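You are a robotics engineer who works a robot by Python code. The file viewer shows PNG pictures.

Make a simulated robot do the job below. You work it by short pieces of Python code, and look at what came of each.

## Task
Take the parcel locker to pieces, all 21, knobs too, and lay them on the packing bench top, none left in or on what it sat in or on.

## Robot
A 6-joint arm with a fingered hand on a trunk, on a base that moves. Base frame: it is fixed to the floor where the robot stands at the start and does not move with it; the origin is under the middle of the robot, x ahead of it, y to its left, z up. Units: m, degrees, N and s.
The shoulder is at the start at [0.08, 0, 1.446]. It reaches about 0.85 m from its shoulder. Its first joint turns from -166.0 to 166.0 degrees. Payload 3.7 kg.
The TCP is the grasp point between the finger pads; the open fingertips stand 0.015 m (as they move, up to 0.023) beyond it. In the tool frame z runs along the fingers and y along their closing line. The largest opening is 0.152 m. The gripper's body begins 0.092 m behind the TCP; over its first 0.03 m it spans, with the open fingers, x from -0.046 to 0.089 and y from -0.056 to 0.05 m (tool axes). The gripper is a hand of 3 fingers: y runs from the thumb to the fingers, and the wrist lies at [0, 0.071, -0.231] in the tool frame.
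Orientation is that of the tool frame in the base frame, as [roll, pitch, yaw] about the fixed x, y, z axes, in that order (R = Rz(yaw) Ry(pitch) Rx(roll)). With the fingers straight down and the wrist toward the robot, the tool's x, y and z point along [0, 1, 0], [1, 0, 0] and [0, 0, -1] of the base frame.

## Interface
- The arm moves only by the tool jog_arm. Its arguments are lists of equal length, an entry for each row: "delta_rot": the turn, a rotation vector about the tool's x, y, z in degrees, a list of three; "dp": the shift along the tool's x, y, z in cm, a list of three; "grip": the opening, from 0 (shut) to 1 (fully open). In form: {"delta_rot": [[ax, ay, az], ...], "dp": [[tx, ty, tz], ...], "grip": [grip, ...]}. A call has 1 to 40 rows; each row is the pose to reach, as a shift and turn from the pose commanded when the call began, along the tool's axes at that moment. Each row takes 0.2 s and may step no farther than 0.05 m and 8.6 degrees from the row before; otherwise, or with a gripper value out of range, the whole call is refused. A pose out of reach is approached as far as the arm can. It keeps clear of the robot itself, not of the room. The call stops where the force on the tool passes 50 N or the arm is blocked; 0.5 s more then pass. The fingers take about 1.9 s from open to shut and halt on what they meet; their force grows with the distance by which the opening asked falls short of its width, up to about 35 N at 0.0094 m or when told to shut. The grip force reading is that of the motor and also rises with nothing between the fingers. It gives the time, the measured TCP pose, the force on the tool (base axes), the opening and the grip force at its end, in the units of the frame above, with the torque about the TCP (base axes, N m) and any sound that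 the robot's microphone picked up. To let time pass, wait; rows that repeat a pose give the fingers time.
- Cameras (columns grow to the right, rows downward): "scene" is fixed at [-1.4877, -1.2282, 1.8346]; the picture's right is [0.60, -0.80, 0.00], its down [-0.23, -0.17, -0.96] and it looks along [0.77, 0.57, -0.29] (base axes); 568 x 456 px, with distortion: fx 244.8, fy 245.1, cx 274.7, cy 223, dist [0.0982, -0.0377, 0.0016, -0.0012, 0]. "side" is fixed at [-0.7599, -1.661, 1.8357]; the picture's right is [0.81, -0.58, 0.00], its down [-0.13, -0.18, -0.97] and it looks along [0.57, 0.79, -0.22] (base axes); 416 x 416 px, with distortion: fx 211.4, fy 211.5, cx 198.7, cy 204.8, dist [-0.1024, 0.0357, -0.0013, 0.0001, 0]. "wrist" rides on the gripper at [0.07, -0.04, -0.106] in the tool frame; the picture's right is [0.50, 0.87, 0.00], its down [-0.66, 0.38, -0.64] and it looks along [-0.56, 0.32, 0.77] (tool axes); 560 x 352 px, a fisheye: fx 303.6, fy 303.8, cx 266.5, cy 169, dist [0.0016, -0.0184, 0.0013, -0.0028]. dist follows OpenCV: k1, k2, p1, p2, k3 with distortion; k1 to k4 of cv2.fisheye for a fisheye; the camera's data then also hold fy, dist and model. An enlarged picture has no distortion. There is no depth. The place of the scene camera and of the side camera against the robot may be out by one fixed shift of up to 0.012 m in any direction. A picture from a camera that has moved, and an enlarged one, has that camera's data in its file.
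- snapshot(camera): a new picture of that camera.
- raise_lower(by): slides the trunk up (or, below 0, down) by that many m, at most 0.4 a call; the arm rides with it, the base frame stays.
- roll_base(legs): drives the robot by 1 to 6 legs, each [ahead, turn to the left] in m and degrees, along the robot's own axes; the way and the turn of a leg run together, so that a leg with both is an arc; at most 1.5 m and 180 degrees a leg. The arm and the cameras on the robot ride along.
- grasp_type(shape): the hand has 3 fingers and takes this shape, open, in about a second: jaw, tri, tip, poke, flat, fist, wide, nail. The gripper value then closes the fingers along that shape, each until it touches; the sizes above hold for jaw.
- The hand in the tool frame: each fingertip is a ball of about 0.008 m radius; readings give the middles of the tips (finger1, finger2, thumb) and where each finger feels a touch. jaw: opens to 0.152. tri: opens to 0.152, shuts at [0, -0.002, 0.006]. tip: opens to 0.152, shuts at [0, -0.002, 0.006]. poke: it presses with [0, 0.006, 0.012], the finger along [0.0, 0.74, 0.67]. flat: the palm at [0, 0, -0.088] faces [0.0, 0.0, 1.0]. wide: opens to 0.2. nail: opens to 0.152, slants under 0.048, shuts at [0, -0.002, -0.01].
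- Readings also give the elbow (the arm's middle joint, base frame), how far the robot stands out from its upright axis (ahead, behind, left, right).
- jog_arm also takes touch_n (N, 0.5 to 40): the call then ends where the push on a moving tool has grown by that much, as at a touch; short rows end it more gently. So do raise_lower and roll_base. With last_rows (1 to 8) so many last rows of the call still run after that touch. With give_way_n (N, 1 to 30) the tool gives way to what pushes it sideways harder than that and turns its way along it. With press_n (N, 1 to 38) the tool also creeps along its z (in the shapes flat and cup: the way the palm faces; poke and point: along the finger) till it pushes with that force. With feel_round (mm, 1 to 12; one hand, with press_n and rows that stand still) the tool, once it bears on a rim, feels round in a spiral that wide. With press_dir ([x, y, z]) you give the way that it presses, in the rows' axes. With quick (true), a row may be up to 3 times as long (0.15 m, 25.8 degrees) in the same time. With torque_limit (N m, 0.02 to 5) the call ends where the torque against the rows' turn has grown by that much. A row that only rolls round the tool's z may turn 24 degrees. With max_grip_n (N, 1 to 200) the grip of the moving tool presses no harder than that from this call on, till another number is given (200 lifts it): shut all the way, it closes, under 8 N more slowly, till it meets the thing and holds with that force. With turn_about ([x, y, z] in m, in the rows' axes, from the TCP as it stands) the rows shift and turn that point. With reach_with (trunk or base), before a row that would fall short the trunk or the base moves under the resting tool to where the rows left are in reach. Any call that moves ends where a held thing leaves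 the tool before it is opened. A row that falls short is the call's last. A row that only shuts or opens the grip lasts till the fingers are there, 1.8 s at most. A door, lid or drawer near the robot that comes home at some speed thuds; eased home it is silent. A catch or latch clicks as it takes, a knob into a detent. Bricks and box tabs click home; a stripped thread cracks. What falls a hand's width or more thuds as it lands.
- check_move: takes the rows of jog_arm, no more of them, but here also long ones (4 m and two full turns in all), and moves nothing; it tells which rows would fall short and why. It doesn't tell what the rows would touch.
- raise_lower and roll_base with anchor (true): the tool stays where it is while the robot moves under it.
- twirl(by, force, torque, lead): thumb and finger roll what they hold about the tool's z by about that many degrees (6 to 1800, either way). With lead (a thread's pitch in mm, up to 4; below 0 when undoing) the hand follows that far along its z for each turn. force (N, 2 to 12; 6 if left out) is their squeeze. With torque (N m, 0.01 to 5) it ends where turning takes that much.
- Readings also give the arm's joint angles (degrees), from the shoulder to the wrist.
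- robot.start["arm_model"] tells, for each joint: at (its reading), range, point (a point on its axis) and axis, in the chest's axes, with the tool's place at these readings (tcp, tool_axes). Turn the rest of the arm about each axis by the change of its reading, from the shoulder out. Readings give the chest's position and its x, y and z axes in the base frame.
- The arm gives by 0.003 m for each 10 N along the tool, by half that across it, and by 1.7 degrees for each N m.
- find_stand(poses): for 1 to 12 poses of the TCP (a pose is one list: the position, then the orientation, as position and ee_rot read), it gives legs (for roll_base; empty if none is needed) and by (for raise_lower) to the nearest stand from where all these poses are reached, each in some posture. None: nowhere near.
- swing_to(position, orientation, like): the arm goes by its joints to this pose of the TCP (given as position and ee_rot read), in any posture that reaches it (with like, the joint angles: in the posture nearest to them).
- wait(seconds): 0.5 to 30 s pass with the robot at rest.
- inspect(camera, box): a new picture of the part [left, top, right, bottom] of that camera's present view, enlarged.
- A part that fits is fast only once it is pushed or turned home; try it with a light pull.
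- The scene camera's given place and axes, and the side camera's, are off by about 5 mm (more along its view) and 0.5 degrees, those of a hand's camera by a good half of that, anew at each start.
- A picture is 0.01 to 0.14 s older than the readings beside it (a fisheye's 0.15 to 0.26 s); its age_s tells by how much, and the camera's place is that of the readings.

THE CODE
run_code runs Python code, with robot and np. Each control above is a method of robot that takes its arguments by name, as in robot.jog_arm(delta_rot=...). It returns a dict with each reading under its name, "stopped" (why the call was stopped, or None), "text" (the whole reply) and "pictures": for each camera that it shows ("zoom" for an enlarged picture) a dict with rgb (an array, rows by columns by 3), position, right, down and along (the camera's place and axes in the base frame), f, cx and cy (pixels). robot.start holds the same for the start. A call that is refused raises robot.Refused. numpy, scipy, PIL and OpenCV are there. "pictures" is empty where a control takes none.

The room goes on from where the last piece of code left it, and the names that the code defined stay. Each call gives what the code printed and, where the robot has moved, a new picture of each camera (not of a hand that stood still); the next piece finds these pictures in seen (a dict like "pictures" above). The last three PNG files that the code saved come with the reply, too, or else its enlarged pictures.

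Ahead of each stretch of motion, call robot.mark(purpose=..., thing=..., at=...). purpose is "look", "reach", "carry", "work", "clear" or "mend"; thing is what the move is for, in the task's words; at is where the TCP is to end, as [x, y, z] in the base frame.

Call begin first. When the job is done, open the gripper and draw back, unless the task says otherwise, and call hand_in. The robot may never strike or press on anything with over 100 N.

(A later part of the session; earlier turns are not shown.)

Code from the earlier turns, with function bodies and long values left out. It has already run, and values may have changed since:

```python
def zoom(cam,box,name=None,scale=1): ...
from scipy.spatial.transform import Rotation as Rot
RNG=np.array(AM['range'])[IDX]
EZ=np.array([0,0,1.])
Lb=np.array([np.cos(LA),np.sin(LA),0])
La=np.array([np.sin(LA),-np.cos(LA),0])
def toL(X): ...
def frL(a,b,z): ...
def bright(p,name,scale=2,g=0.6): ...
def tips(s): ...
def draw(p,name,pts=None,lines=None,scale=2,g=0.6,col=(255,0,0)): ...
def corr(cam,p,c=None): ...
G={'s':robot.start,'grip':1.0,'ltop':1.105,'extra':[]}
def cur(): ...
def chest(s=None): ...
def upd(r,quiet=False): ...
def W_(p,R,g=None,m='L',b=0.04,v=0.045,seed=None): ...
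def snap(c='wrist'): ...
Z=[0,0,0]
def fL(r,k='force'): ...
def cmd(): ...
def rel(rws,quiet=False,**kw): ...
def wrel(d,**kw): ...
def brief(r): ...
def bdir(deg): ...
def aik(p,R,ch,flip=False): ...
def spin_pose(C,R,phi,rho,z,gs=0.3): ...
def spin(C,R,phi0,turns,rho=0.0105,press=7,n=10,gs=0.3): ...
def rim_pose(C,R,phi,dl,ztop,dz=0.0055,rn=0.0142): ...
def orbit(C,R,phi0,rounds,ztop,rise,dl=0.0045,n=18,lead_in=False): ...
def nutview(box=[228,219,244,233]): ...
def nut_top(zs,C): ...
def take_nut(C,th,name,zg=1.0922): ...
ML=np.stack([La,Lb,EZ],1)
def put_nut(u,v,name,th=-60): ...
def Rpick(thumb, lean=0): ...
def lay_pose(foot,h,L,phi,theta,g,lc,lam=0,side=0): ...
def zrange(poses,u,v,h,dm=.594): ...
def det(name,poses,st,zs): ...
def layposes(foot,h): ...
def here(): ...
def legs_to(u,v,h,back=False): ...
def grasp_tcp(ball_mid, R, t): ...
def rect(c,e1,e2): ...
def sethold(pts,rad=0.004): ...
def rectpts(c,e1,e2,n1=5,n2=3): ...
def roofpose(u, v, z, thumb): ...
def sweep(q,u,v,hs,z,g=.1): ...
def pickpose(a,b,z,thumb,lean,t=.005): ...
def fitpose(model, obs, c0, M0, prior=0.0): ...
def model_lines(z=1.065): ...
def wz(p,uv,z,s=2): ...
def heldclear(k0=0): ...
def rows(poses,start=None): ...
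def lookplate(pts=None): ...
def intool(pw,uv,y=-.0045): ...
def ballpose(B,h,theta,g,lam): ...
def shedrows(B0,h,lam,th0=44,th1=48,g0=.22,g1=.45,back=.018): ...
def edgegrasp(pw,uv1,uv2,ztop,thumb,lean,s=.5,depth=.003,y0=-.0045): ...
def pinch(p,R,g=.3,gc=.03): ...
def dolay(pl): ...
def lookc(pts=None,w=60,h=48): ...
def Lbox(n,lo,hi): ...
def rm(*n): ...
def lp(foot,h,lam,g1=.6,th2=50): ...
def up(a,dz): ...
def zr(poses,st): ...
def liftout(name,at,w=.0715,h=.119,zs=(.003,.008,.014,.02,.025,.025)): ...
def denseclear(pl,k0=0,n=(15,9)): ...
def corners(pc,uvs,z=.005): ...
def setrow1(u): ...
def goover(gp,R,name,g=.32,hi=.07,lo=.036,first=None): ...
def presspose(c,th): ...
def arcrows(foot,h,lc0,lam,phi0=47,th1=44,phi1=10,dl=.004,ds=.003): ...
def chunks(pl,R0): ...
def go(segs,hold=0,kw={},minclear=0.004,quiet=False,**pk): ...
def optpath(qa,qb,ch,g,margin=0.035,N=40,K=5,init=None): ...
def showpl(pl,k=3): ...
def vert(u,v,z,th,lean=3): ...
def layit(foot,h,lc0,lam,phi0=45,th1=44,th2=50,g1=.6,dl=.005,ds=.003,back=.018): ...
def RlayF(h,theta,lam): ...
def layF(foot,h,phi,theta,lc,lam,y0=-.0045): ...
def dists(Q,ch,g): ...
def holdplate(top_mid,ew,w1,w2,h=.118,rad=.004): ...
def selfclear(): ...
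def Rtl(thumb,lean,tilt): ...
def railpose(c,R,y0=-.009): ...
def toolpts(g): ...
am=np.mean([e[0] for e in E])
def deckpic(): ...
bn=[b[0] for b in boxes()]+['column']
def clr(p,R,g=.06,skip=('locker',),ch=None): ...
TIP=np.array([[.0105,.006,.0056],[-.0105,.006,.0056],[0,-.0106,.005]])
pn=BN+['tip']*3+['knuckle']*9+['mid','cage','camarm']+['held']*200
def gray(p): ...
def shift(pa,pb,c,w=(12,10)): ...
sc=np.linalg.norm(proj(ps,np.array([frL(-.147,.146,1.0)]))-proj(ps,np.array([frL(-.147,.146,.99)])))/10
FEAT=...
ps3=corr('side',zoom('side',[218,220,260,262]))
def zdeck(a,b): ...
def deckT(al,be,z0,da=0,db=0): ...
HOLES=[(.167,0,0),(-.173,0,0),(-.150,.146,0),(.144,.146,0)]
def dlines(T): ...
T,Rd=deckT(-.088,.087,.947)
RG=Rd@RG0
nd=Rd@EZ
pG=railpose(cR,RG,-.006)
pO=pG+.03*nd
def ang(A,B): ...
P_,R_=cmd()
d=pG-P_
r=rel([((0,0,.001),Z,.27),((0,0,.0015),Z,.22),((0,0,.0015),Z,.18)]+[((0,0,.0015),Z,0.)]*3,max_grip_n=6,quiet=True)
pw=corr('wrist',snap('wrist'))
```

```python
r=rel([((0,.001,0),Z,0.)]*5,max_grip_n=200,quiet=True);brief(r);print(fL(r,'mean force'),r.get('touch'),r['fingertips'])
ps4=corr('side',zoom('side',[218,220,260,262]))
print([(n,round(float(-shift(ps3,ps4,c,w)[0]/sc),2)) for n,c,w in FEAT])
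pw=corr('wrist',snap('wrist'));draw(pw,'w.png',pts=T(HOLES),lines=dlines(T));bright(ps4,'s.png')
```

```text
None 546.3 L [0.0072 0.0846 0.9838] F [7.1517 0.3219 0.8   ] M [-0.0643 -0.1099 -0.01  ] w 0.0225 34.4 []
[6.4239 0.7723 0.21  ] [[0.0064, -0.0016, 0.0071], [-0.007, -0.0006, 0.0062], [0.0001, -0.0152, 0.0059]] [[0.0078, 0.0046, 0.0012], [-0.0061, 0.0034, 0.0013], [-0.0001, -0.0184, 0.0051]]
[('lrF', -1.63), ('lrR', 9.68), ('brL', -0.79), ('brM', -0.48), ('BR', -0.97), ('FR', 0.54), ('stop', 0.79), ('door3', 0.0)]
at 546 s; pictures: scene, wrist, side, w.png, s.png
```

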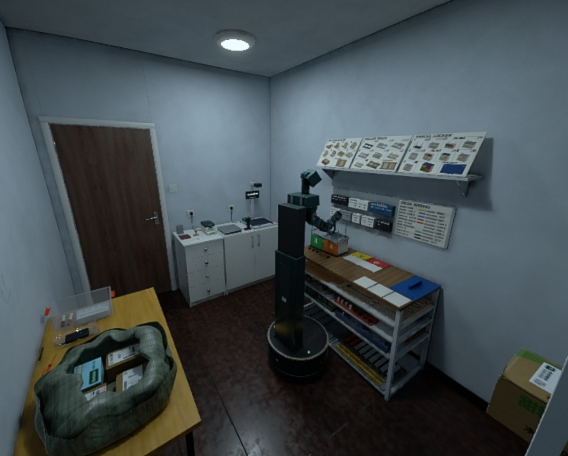

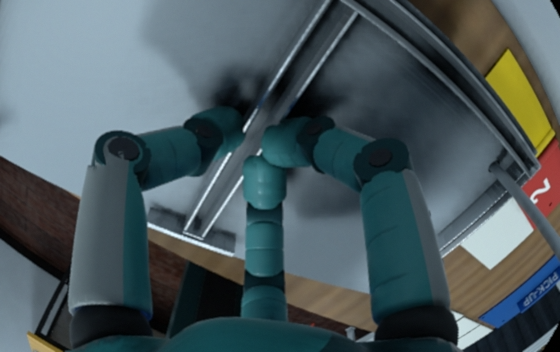

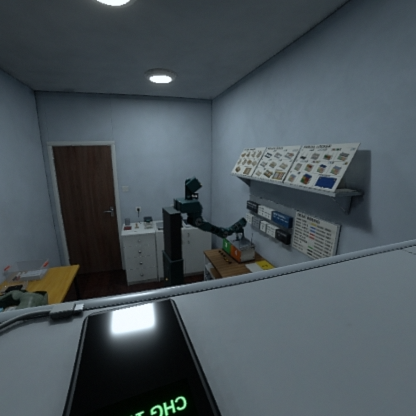

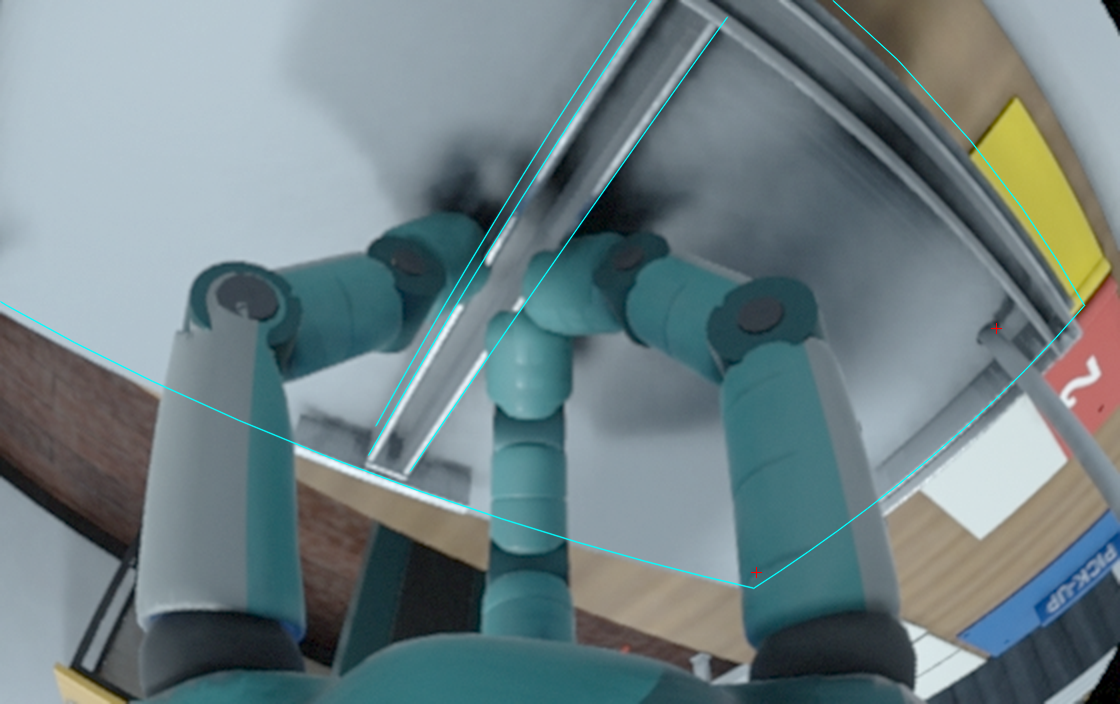

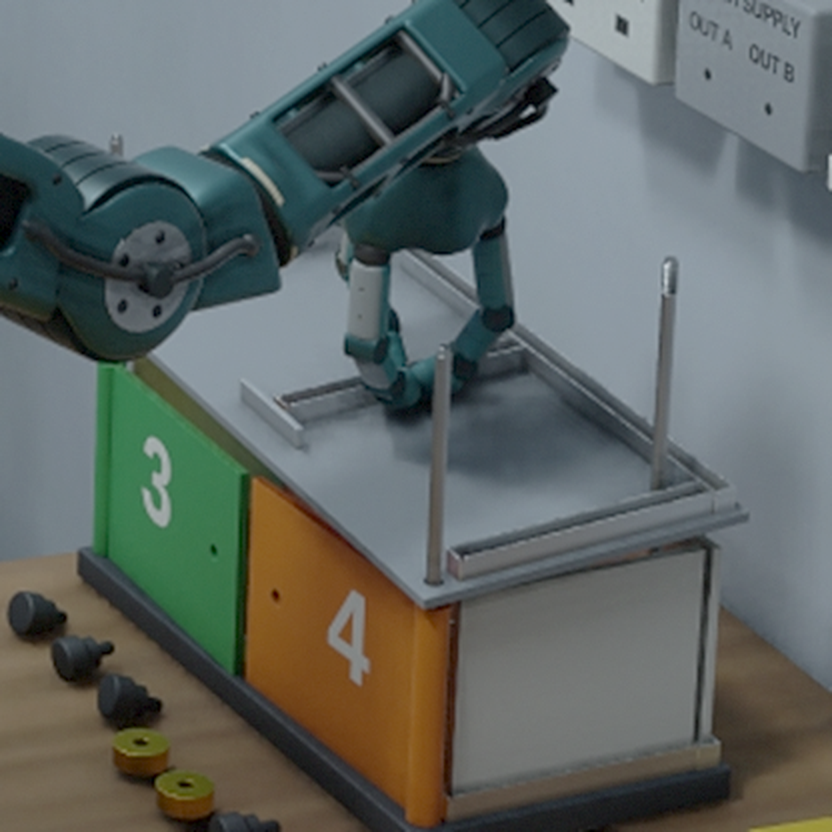

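```python
q1=zoom('wrist',[200,90,340,220]);bright(q1,'a.png',scale=1.5)
q2=zoom('side',[232,233,246,247]);bright(q2,'b.png',scale=1.5,g=.5)
q3=zoom('scene',[322,226,338,240]);bright(q3,'c.png',scale=1.5,g=.5)
print(G['s']['text'])
```

```text
time: 546.3
position: [0.7729, -0.2492, 0.9838]
ee_rot: [-174.5, -5.8, -15.4]
force: [-1.5, -7.0, 0.8]
mean force: [-0.88, -6.41, 0.21]
moment: [-0.09, 0.09, -0.01]
width: 0.0225
finger_force: 34.4
shape: jaw
fingertips: [[0.0078, 0.0046, 0.0012], [-0.0061, 0.0034, 0.0013], [-0.0001, -0.0184, 0.0051]]
touch: [[0.0064, -0.0016, 0.0071], [-0.007, -0.0006, 0.0062], [0.0001, -0.0152, 0.0059]]
joint angles: [-9.0, 53.7, 0.0, 56.8, 42.7, -91.3, 109.6]
elbow: [0.4691, -0.3227, 1.146]
joints allow a turn about the tool's z of: [60.0, -30.0]
trunk travel left (down, up): [-0.68, 0.16]
robot x, y, heading: [0.0978, -0.2928, -10.6]
stands out: [0.74, 0.268, 0.304, 0.304]
chest position: [0.0966, -0.2999, 1.3201]
chest axes: [[0.9819, -0.1892, 0.0], [0.1892, 0.9819, 0.0014], [-0.0002, -0.0014, 1.0]]
stops so far: 1
at 546 s; pictures: a.png, b.png, c.png
```

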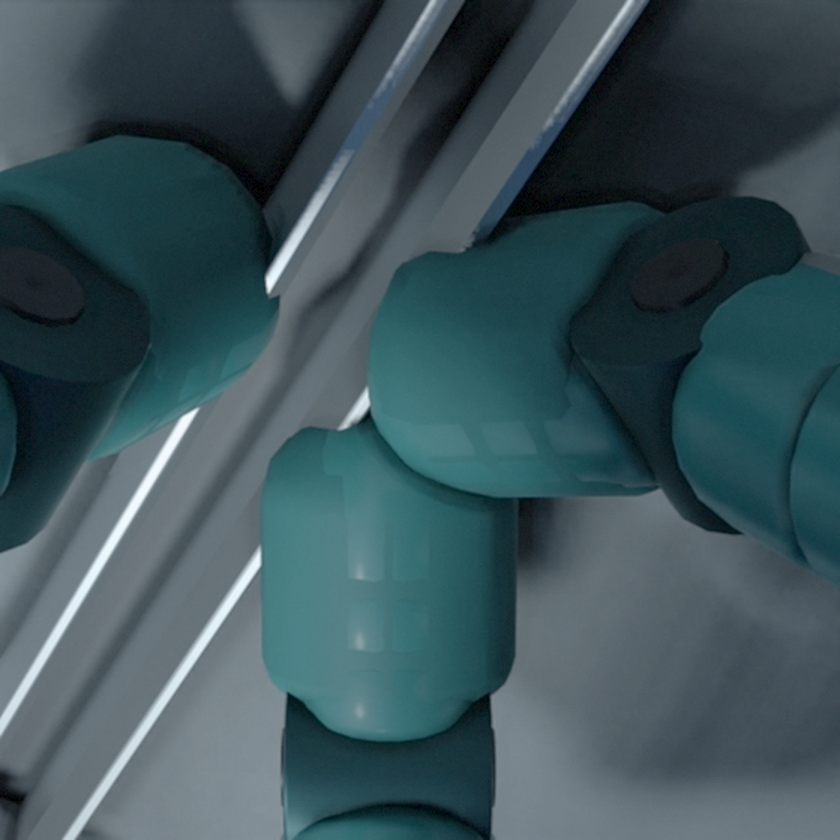

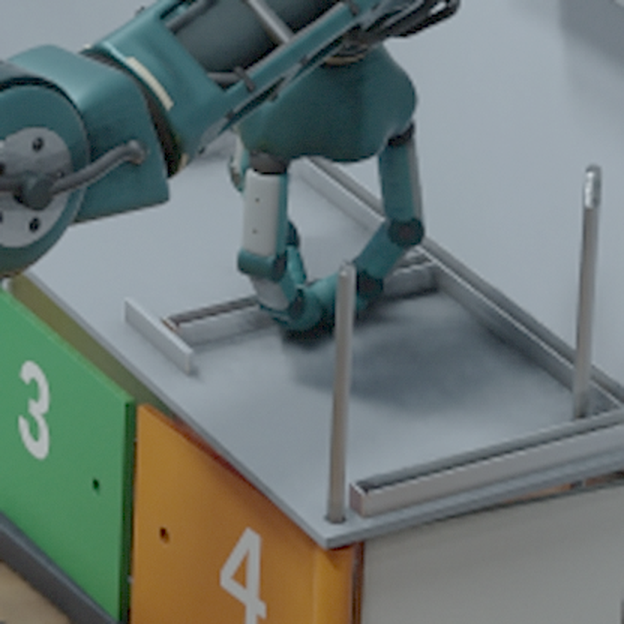

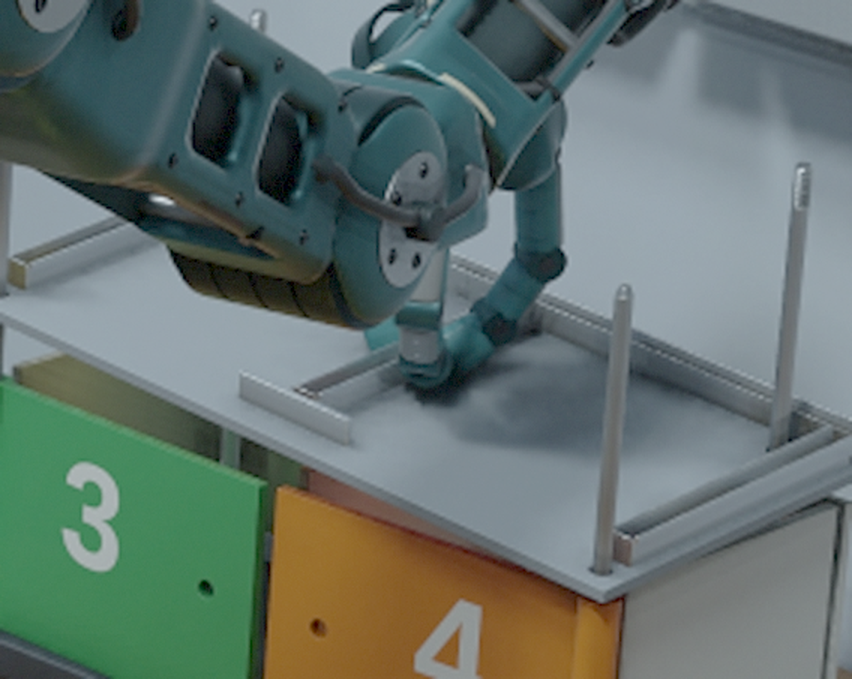

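```python
P_,R_=cur()
r=rel([((0,.003,0),Z,.2),((0,.0034,0),Z,.25),((0,.0034,.001),Z,.25),((0,.0034,.002),Z,.25),((0,.0034,.003),Z,.25),((0,.0034,.0035),Z,.25),((0,.0034,.0035),Z,.25),((0,.0034,.0035),Z,.25)],quiet=True);brief(r);print(fL(r,'mean force'),'touch',r.get('touch'),'tips',r['fingertips'])
print([ (x-T([(am,.085,0)])[0])@np.stack([Rd@La,Rd@Lb,nd],1) for x in tips(G['s'])])
q1=zoom('wrist',[190,80,350,230]);bright(q1,'a.png',scale=1.5)
```

```text
None 548.8 L [0.0079 0.0857 0.9853] F [1.6238 0.115  8.1   ] M [-0.1384  0.0154  0.02  ] w 0.0386 0.1 []
[1.2309 0.1155 7.31  ] touch [None, [-0.0224, 0.0123, 0.015], [-0.005, -0.0312, 0.0161]] tips [[0.0242, 0.0137, 0.0061], [-0.023, 0.0134, 0.0044], [-0.0007, -0.0293, 0.0068]]
[array([0.0236, 0.0264, 0.0108]), array([ 0.0231, -0.0209,  0.0116]), array([-0.0195,  0.0017,  0.0105])]
at 549 s; pictures: scene, wrist, side, a.png
```

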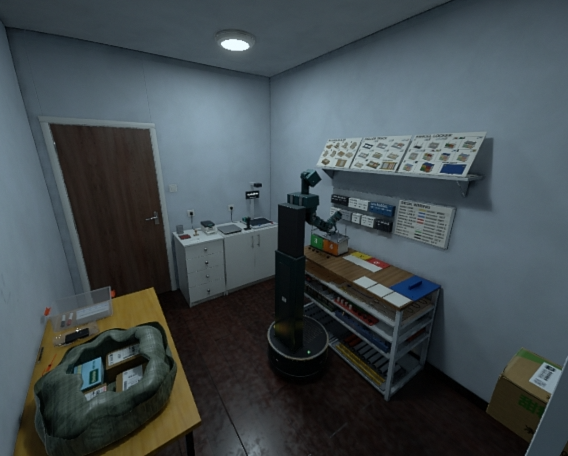

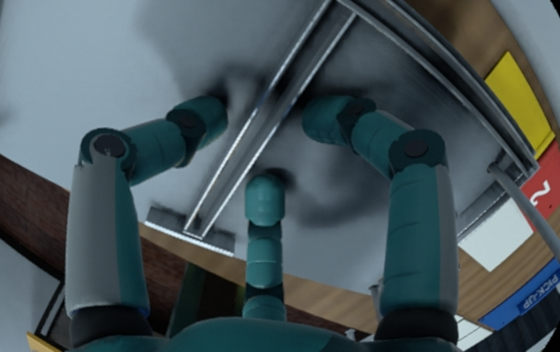

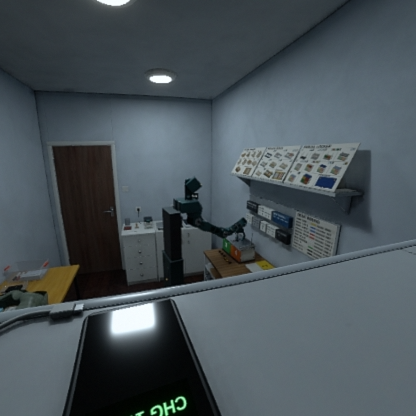

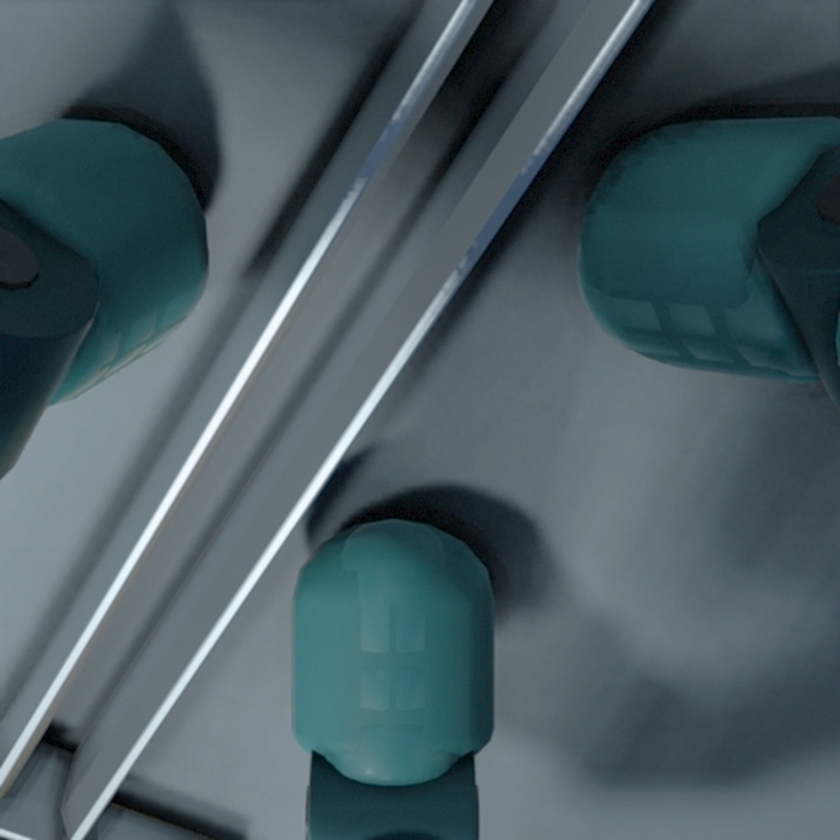

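```python
r=rel([((0,0,0),Z,.2)]+[((0,0,0),Z,0.)]*2,max_grip_n=8,quiet=True);brief(r);print(fL(r,'mean force'),'touch',r.get('touch'),'tips',r['fingertips'])
r=rel([((0,0,0),Z,0.)]*4,max_grip_n=200,quiet=True);brief(r);print(fL(r,'mean force'),'touch',r.get('touch'),'tips',r['fingertips'])
print([ (x-T([(am,.085,0)])[0])@np.stack([Rd@La,Rd@Lb,nd],1) for x in tips(G['s'])])
q1=zoom('wrist',[200,90,340,220]);bright(q1,'a.png',scale=1.5)
ps5=corr('side',zoom('side',[218,220,260,262]))
print([(n,round(float(-shift(ps3,ps5,c,w)[0]/sc),2)) for n,c,w in FEAT[2:]])
```

```text
None 550.4 L [0.0049 0.0841 0.983 ] F [-1.3843  0.1544  4.3   ] M [-0.0401  0.1136  0.01  ] w 0.028 8.2 []
[-0.6433  0.0486  4.4   ] touch [[0.0111, 0.0001, 0.0029], [-0.0134, 0.0004, 0.0026], [-0.002, -0.0164, 0.0089]] tips [[0.0125, 0.0073, 0.0021], [-0.0126, 0.0068, 0.0024], [-0.0007, -0.0191, 0.0039]]
None 551.7 L [0.0073 0.0841 0.9836] F [ 1.6583 -0.8063  4.1   ] M [-0.0371  0.0627  0.05  ] w 0.0243 35.2 []
[ 0.9075 -0.4653  4.01  ] touch [[0.005, -0.0015, 0.006], [-0.0052, -0.0009, 0.0058], [-0.0004, -0.0157, 0.0059]] tips [[0.0059, 0.0034, 0.0008], [-0.0072, 0.0037, 0.0008], [-0.0002, -0.0199, 0.0053]]
[array([0.0129, 0.0063, 0.0144]), array([ 0.0131, -0.0068,  0.0141]), array([-0.0106,  0.0004,  0.0102])]
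[('brL', -1.51), ('brM', -1.45), ('BR', -2.66), ('FR', 0.6), ('stop', 1.69), ('door3', -0.06)]
at 552 s; pictures: scene, wrist, side, a.png
```

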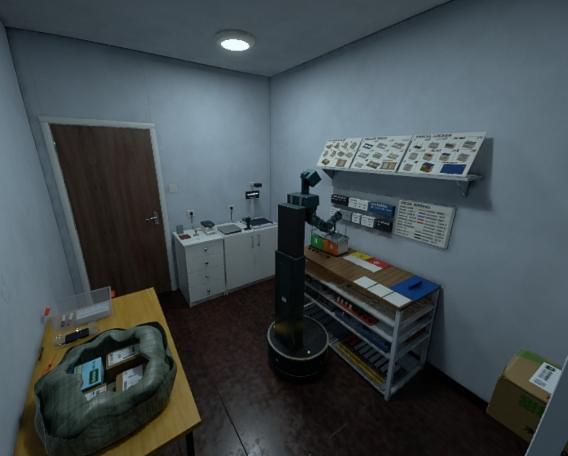

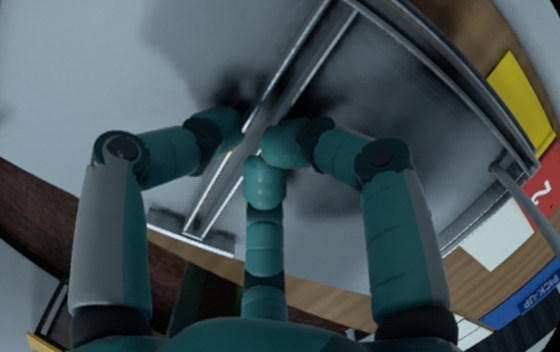

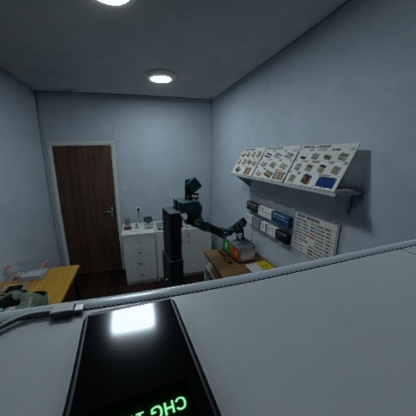

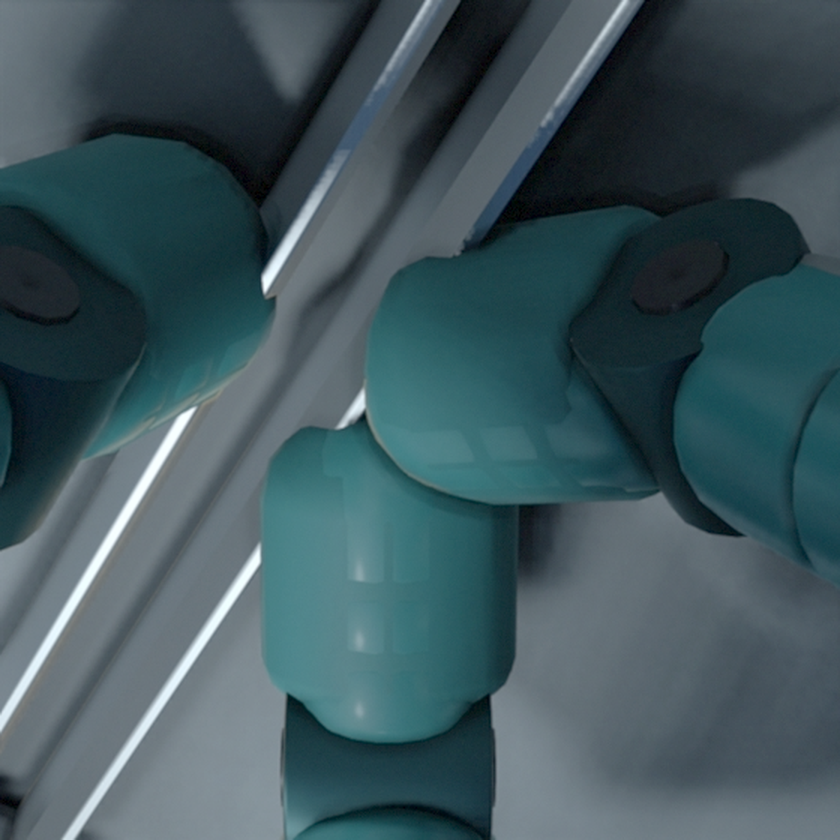

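```python
G['cmd']=None
PC0,RC0=cur()
T,Rd=deckT(-.094,.074,.948)
mid=T([(.0085,.073,-.003)])[0]
rvd=Rot.from_matrix(Rd.T).as_rotvec()
def lev(s,dz=0):
    Rs=Rot.from_rotvec(rvd*s).as_matrix()
    return mid+Rs@(PC0-mid)+(.0205*s+dz)*EZ,Rs@RC0
print(np.degrees(np.linalg.norm(rvd)),toL(lev(1)[0]),ML.T@lev(1)[1])
robot.mark(purpose='mend',thing='deck of the parcel locker',at=[float(x) for x in lev(1)[0]])
pl=[(*lev(s,dz),0.) for s,dz in [(0,.002),(.1,.003),(.2,.003),(.3,.003),(.4,.003),(.4,.003),(.4,.003),(.4,.003)]]
r=upd(robot.jog_arm(**rows(pl,(PC0,RC0)),touch_n=16),True);brief(r);print(fL(r,'mean force') if r.get('mean force') else None,'touch',r.get('touch'),'tips',r['fingertips'])
ps6=corr('side',zoom('side',[218,220,260,262]))
print([(n,round(float(-shift(ps5,ps6,c,w)[0]/sc),2)) for n,c,w in FEAT[2:]]);bright(ps6,'s.png')
pc=corr('scene',zoom('scene',[305,210,360,254]));draw(pc,'b.png',pts=T(HOLES),lines=dlines(T))
```

```text
6.822030549511477 [0.0056 0.0854 1.0031] [[ 0.0047  0.9999 -0.012 ]
 [ 0.9995 -0.0043  0.0301]
 [ 0.03   -0.0121 -0.9995]]
None 553.8 L [0.0061 0.0847 0.9842] F [  2.1926  -0.8731 -11.9   ] M [ 0.0345 -0.053   0.01  ] w 0.0232 35.4 []
[  2.5454  -2.0625 -11.55  ] touch [[0.0051, -0.0017, 0.0054], [-0.0045, -0.0009, 0.0037], [0.0009, -0.0147, 0.0046]] tips [[0.0059, 0.0034, 0.0008], [-0.0061, 0.0038, 0.0009], [0.0003, -0.0191, 0.0045]]
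[('brL', 0.36), ('brM', 0.85), ('BR', 1.63), ('FR', 0.06), ('stop', -0.85), ('door3', 0.0)]
at 554 s; pictures: scene, wrist, side, s.png, b.png
```

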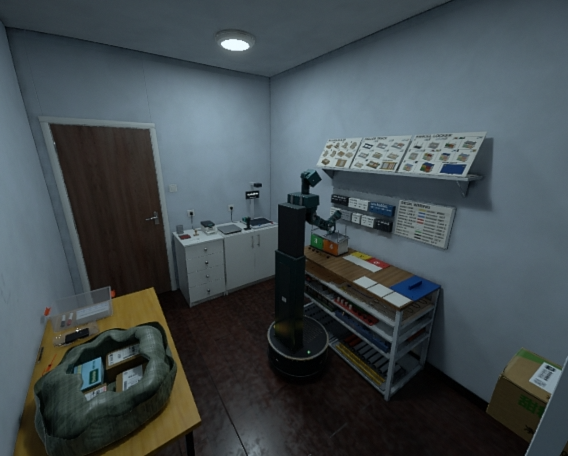

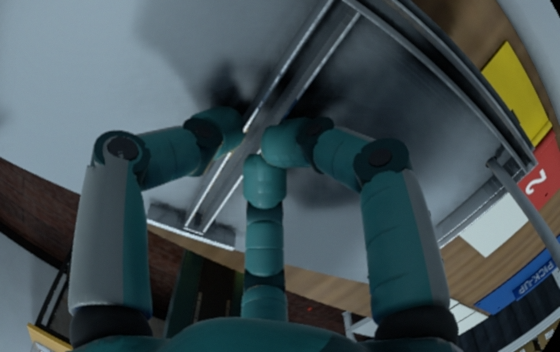

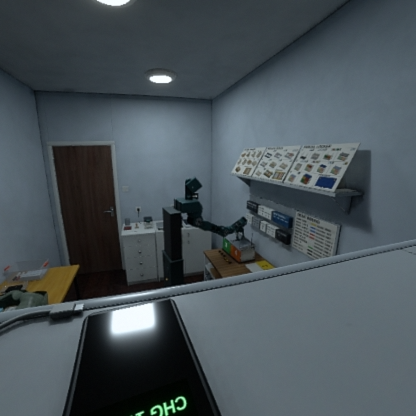

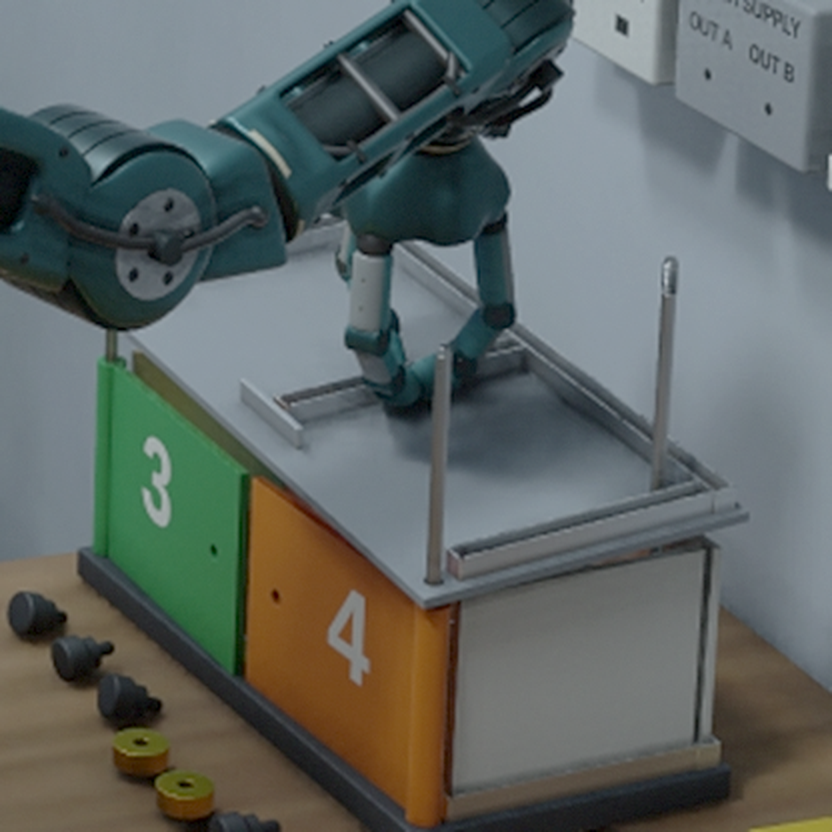

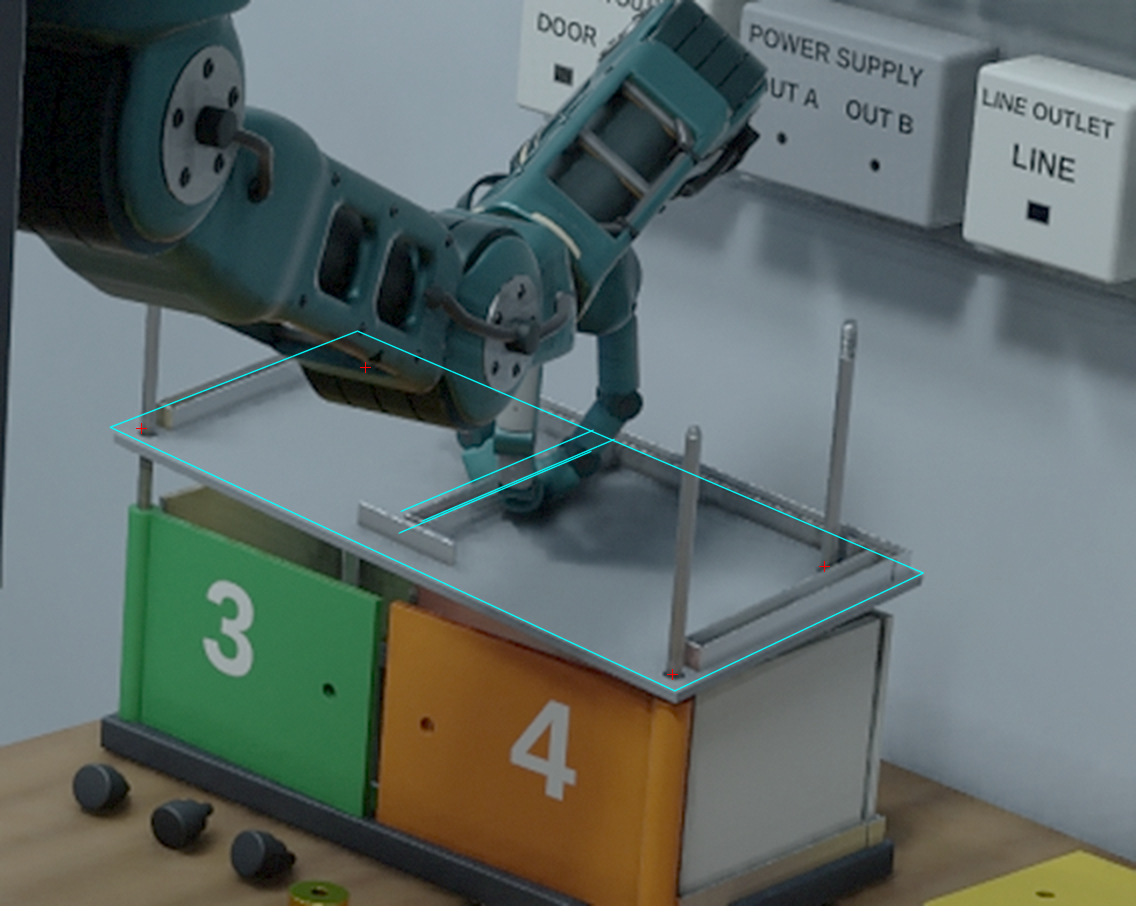

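```python
pl=[(*lev(s,dz),0.) for s,dz in [(.45,.004),(.5,.005),(.55,.006),(.6,.007),(.6,.007),(.6,.007),(.6,.007)]]
r=upd(robot.jog_arm(**rows(pl,lev(.4,.003))),True);brief(r);print(fL(r,'mean force') if r.get('mean force') else None,'touch',r.get('touch'),'tips',r['fingertips'])
ps7=corr('side',zoom('side',[218,220,260,262]))
FE2=FEAT[2:]+[('baseFL',(45,285),(8,8)),('baseBR',(358,388),(8,8)),('door4',(175,325),(12,15))]
print([(n,round(float(-shift(ps5,ps7,c,w)[0]/sc),2)) for n,c,w in FE2]);bright(ps7,'s.png')
pc=corr('scene',zoom('scene',[305,210,360,254]));draw(pc,'b.png',pts=T(HOLES),lines=dlines(T))
```

```text
None 555.3 L [0.0074 0.0845 0.9868] F [  2.6693  -2.2989 -18.8   ] M [-0.0019 -0.2693  0.    ] w 0.0217 34.8 []
[  3.3122  -1.8721 -19.49  ] touch [[0.0028, 0.0009, 0.0056], [-0.0037, -0.0001, 0.0049], [-0.0002, -0.0151, 0.0041]] tips [[0.0053, 0.0025, 0.0006], [-0.006, 0.0032, 0.0011], [0.0005, -0.0204, 0.0055]]
[('brL', 0.85), ('brM', 1.75), ('BR', 3.75), ('FR', 0.18), ('stop', -1.63), ('door3', 0.06), ('baseFL', 0.06), ('baseBR', 0.0), ('door4', 0.0)]
at 555 s; pictures: scene, wrist, side, s.png, b.png
```

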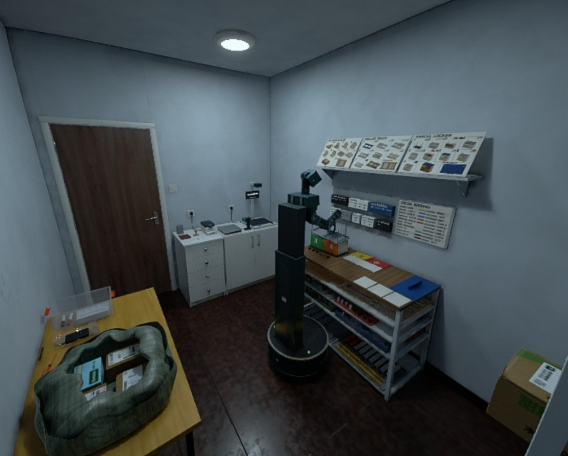

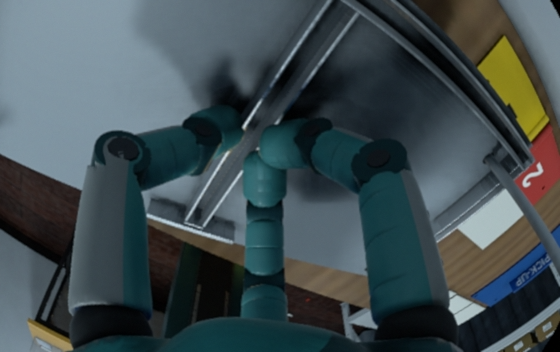

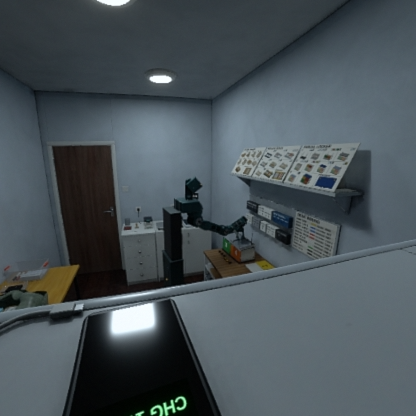

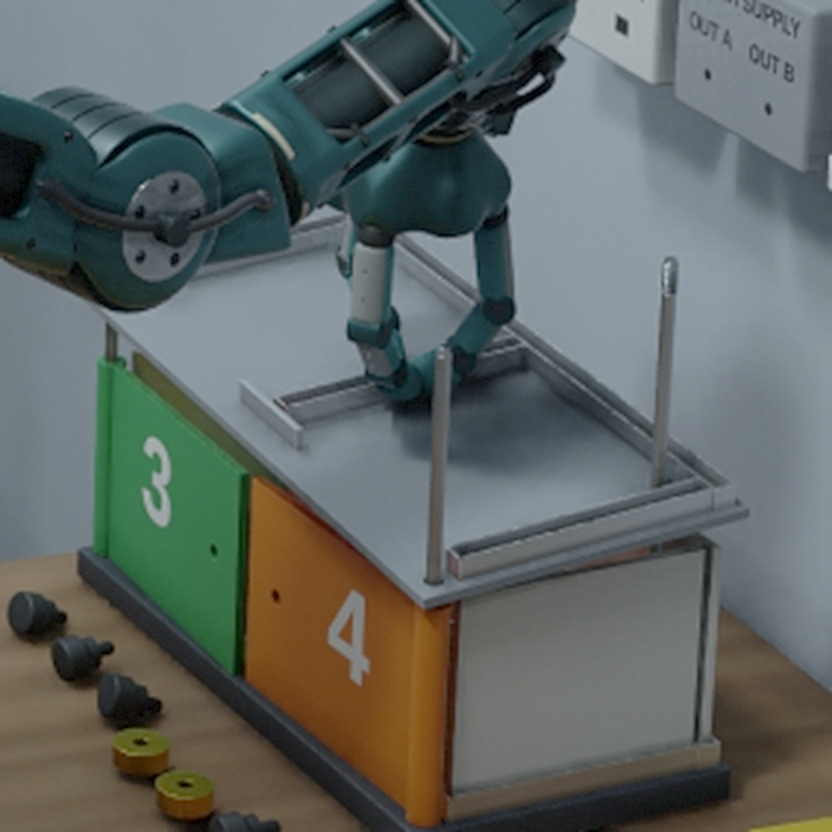

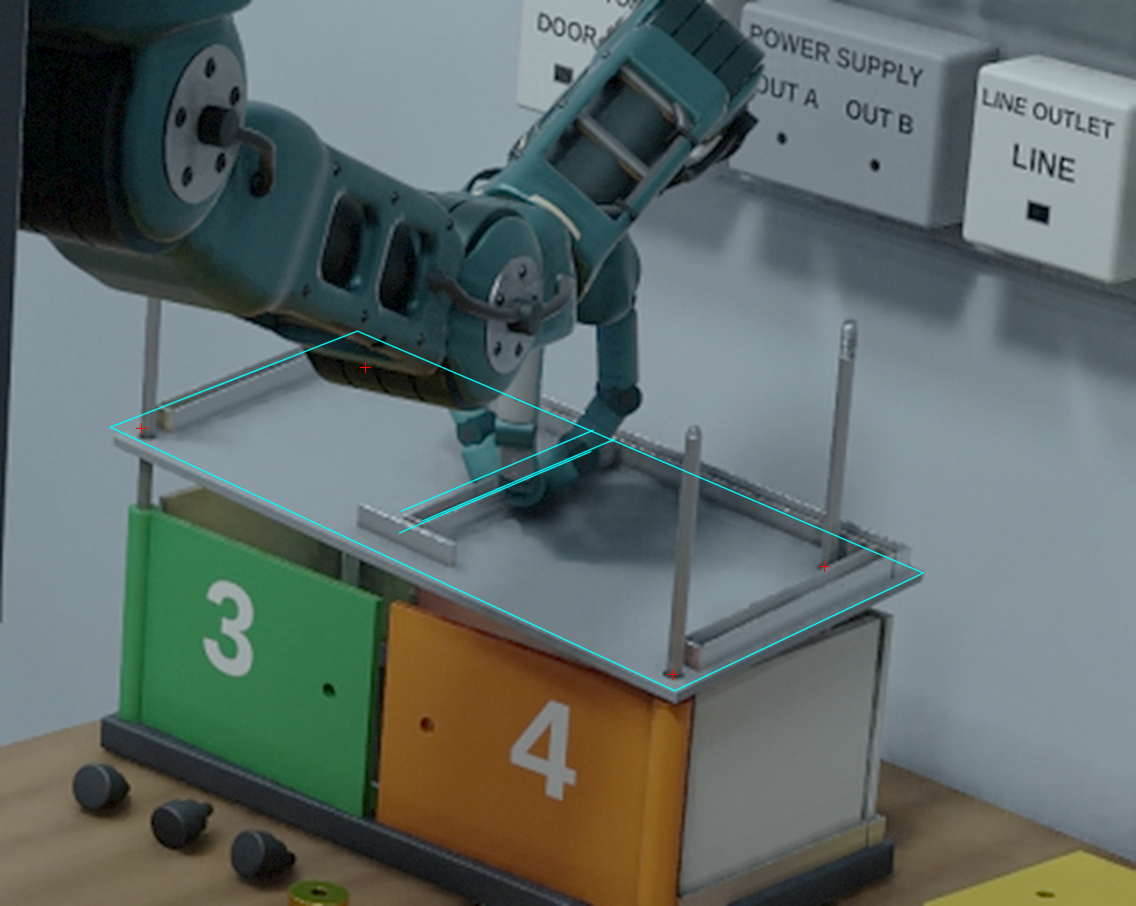

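```python
pl=[(*lev(s,dz),0.) for s,dz in [(.5,.005),(.35,.003),(.2,.002),(.15,.002),(.15,.002),(.15,.002)]]
r=upd(robot.jog_arm(**rows(pl,lev(.6,.007))),True);brief(r);print(fL(r,'mean force'))
r=upd(robot.wait(seconds=2),True)
def avgz(cam,box,n=4):
    ps_=[zoom(cam,box) for _ in range(n)];p=dict(ps_[0]);p['rgb']=np.mean([x['rgb'] for x in ps_],0).round().astype(np.uint8);return p
A1=avgz('side',[218,220,260,262],2);W1=avgz('wrist',[440,120,560,310],1);t1=G['s']['time'];P1=cur()
r=upd(robot.wait(seconds=25),True);brief(r)
A2=avgz('side',[218,220,260,262],2);W2=avgz('wrist',[440,120,560,310],1)
print(G['s']['time']-t1,[(n,round(float(-shift(A1,A2,c,w)[0]/sc),2)) for n,c,w in FE2]);print((cur()[0]-P1[0])*1000)
bright(A2,'s.png')
```

```text
None 556.6 L [0.0078 0.0859 0.9849] F [ 4.3139 -1.8683  0.8   ] M [-0.041  -0.2382  0.04  ] w 0.0223 34.9 []
[ 4.4647 -2.1285  0.47  ]
None 583.6 L [0.0078 0.086  0.9847] F [ 4.2886 -1.7715 -0.7   ] M [-0.0334 -0.2672 -0.02  ] w 0.0225 35.4 []
25.0 [('brL', 0.0), ('brM', -0.06), ('BR', -0.12), ('FR', 0.0), ('stop', 0.12), ('door3', 0.0), ('baseFL', 0.0), ('baseBR', 0.12), ('door4', 0.0)]
[ 0.1  0.  -0.2]
at 584 s; pictures: scene, wrist, side, s.png
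```

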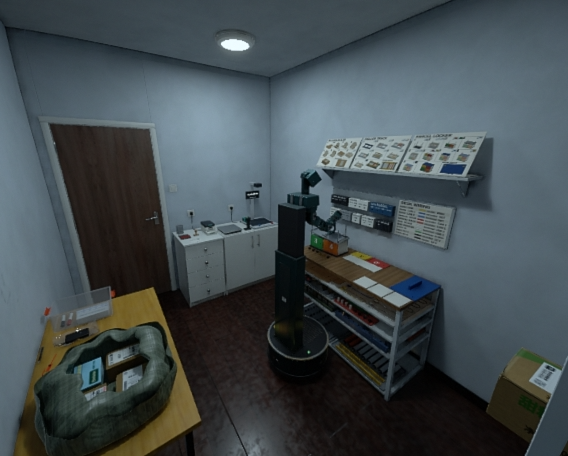

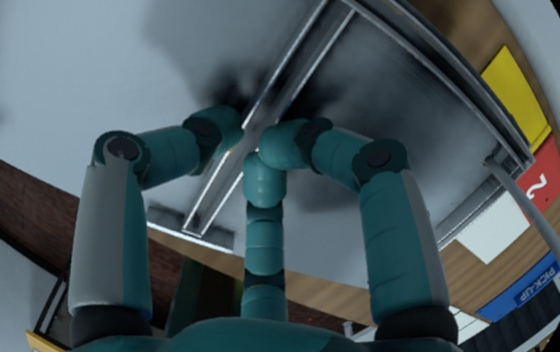

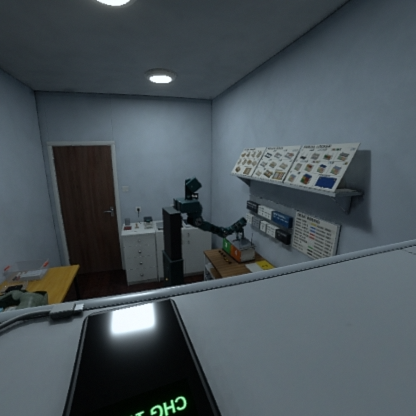

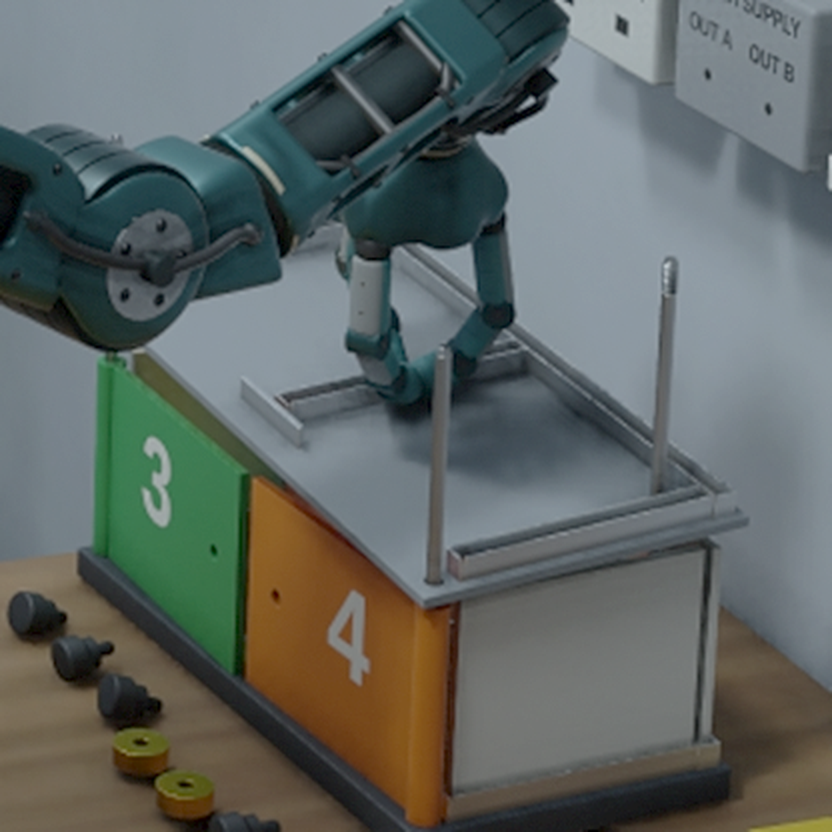

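```python
def zdeck(a,b): return .9485-.088*(a-.167)+.09*b
def presspose(a,b,R,gz=(-.088,.09)):
    tp=(ML.T@R@TIP.T).T; hh=tp[:,2]-(gz[0]*tp[:,0]+gz[1]*tp[:,1])
    w_=np.exp(-(hh-hh.min())/.003);c_=(tp*w_[:,None]).sum(0)/w_.sum()
    return frL(a-c_[0],b-c_[1],zdeck(a,b)+.0095-c_[2])
ch=chest();res=[]
for deg in range(40,121,10):
  for lean in range(-15,16,5):
    for tilt in range(-15,16,5):
      R=Rtl(bdir(deg),lean,tilt)
      if np.degrees(np.arccos(-R[2,2]))>15: continue
      for a,b in [(-.105,.012),(-.115,.012),(-.12,.015)]:
        p=presspose(a,b,R);m=(9,'');ok=True
        for dd in [0,.03]:
            q,d=aik(p-dd*EZ,R,ch)
            if q is None: ok=False;break
            D=dists(q[None],ch,.06)[0][0].copy();D[:,bn.index('locker')]=9;j,k=np.unravel_index(D.argmin(),D.shape);m=min(m,(round(float(D.min()),4),pn[j]+'/'+bn[k]))
        if ok and np.minimum(q-RNG[:,0],RNG[:,1]-q).min()>8: res.append((a,b,m,deg,lean,tilt,round(float(d),3),q.round(0),p,R))
res.sort(key=lambda r:-r[2][0])
for a in [-.105,-.115,-.12]:
    for r in [r for r in res if r[0]==a][:6]: print(r[:8])
```

```text
(-0.105, 0.012, (0.0322, 'cage/rodFL'), 60, 10, 10, 0.528, array([-22.,  42.,  73.,  31., -74., 156.]))
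(-0.105, 0.012, (0.0312, 'cage/rodFL'), 60, 5, 10, 0.518, array([-23.,  41.,  77.,  26., -74., 156.]))
(-0.105, 0.012, (0.0307, 'cage/rodFL'), 60, 10, 5, 0.541, array([-23.,  46.,  68.,  28., -77., 157.]))
(-0.105, 0.012, (0.0298, 'hand/rodFL'), 60, 0, 10, 0.51, array([-25.,  39.,  80.,  20., -73., 157.]))
(-0.105, 0.012, (0.0296, 'cage/rodFL'), 60, 5, 5, 0.531, array([-24.,  44.,  72.,  23., -76., 157.]))
(-0.105, 0.012, (0.0296, 'cage/rodFL'), 60, 10, 0, 0.555, array([-23.,  49.,  62.,  25., -78., 158.]))
(-0.115, 0.012, (0.0223, 'cage/rodFL'), 60, 10, 10, 0.532, array([-23.,  43.,  72.,  30., -73., 157.]))
(-0.115, 0.012, (0.0212, 'cage/rodFL'), 60, 5, 10, 0.522, array([-25.,  41.,  75.,  25., -73., 157.]))
(-0.115, 0.012, (0.0208, 'cage/rodFL'), 60, 10, 5, 0.545, array([-24.,  47.,  66.,  27., -76., 158.]))
(-0.115, 0.012, (0.0204, 'knuckle/rodFL'), 70, 10, 10, 0.547, array([-21.,  46.,  66.,  37., -76., 146.]))
(-0.115, 0.012, (0.0202, 'cage/rodFL'), 70, 10, 5, 0.558, array([-23.,  50.,  60.,  34., -78., 147.]))
(-0.115, 0.012, (0.0201, 'hand/rodFL'), 60, 0, 10, 0.514, array([-26.,  40.,  78.,  20., -72., 157.]))
(-0.12, 0.015, (0.0179, 'cage/rodFL'), 60, 10, 10, 0.536, array([-23.,  44.,  70.,  30., -72., 157.]))
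(-0.12, 0.015, (0.0177, 'cage/rodFL'), 70, 10, 10, 0.551, array([-22.,  47.,  64.,  37., -75., 146.]))
(-0.12, 0.015, (0.0168, 'cage/rodFL'), 70, 5, 10, 0.539, array([-23.,  45.,  69.,  33., -75., 146.]))
(-0.12, 0.015, (0.0167, 'cage/rodFL'), 60, 5, 10, 0.527, array([-25.,  42.,  74.,  25., -72., 157.]))
(-0.12, 0.015, (0.0165, 'cage/rodFL'), 60, 10, 5, 0.55, array([-24.,  48.,  64.,  27., -75., 158.]))
(-0.12, 0.015, (0.016, 'cage/rodFL'), 70, 10, 5, 0.563, array([-23.,  51.,  58.,  34., -77., 147.]))
at 584 s; pictures: none, as the robot has not moved
```

```python
RP=Rtl(bdir(70),7,7);pP=presspose(-.115,.015,RP)
robot.mark(purpose='mend',thing='deck of the parcel locker',at=[float(x) for x in pP])
r=rel([((0,.001,0),Z,.2),((0,.002,-.001),Z,.24),((0,.002,-.012),Z,.24)],quiet=True);G['cmd']=None;brief(r)
P_,R_=cur()
r=go([W_(P_+.022*EZ-.005*La,R_,.22,b=.02,v=.03),W_(pP+.02*EZ+.02*La,RP,.06,b=.02,v=.04),W_(pP+.008*EZ,RP,.06,v=.02)],hold=2,w=7.5,quiet=True);brief(r);print(G['info'])
B0=avgz('side',[218,220,260,262],2);C0=avgz('scene',[305,210,360,254],2)
print([(n,round(float(-shift(ps3,B0,c,w)[0]/sc),2)) for n,c,w in FE2]);bright(B0,'s.png');bright(C0,'b.png')
```

```text
None 584.8 L [0.0092 0.0828 0.997 ] F [-0.8453 -0.3247 -0.4   ] M [0.0071 0.0122 0.    ] w 0.0359 0.1 []
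None 587.6 L [-0.1163  0.0149  1.001 ] F [-0.0876 -0.8499  0.2   ] M [ 0.0534 -0.0067 -0.01  ] w 0.0087 0.1 []
{'n': 8, 'err': 0.0, 'margin': array([141.,  69.,  57., 122.,  20.,  22.]), 'clear': (0.035, 'hand/rodFL', 7), 'free': None, 'minq5': 82, 'qend': array([-23.,  50.,  68.,  32., -82., 150.])}
[('brL', -1.51), ('brM', -2.12), ('BR', -3.87), ('FR', 0.48), ('stop', 1.81), ('door3', 0.0), ('baseFL', 0.0), ('baseBR', 0.06), ('door4', 0.06)]
at 588 s; pictures: scene, wrist, side, s.png, b.png
```

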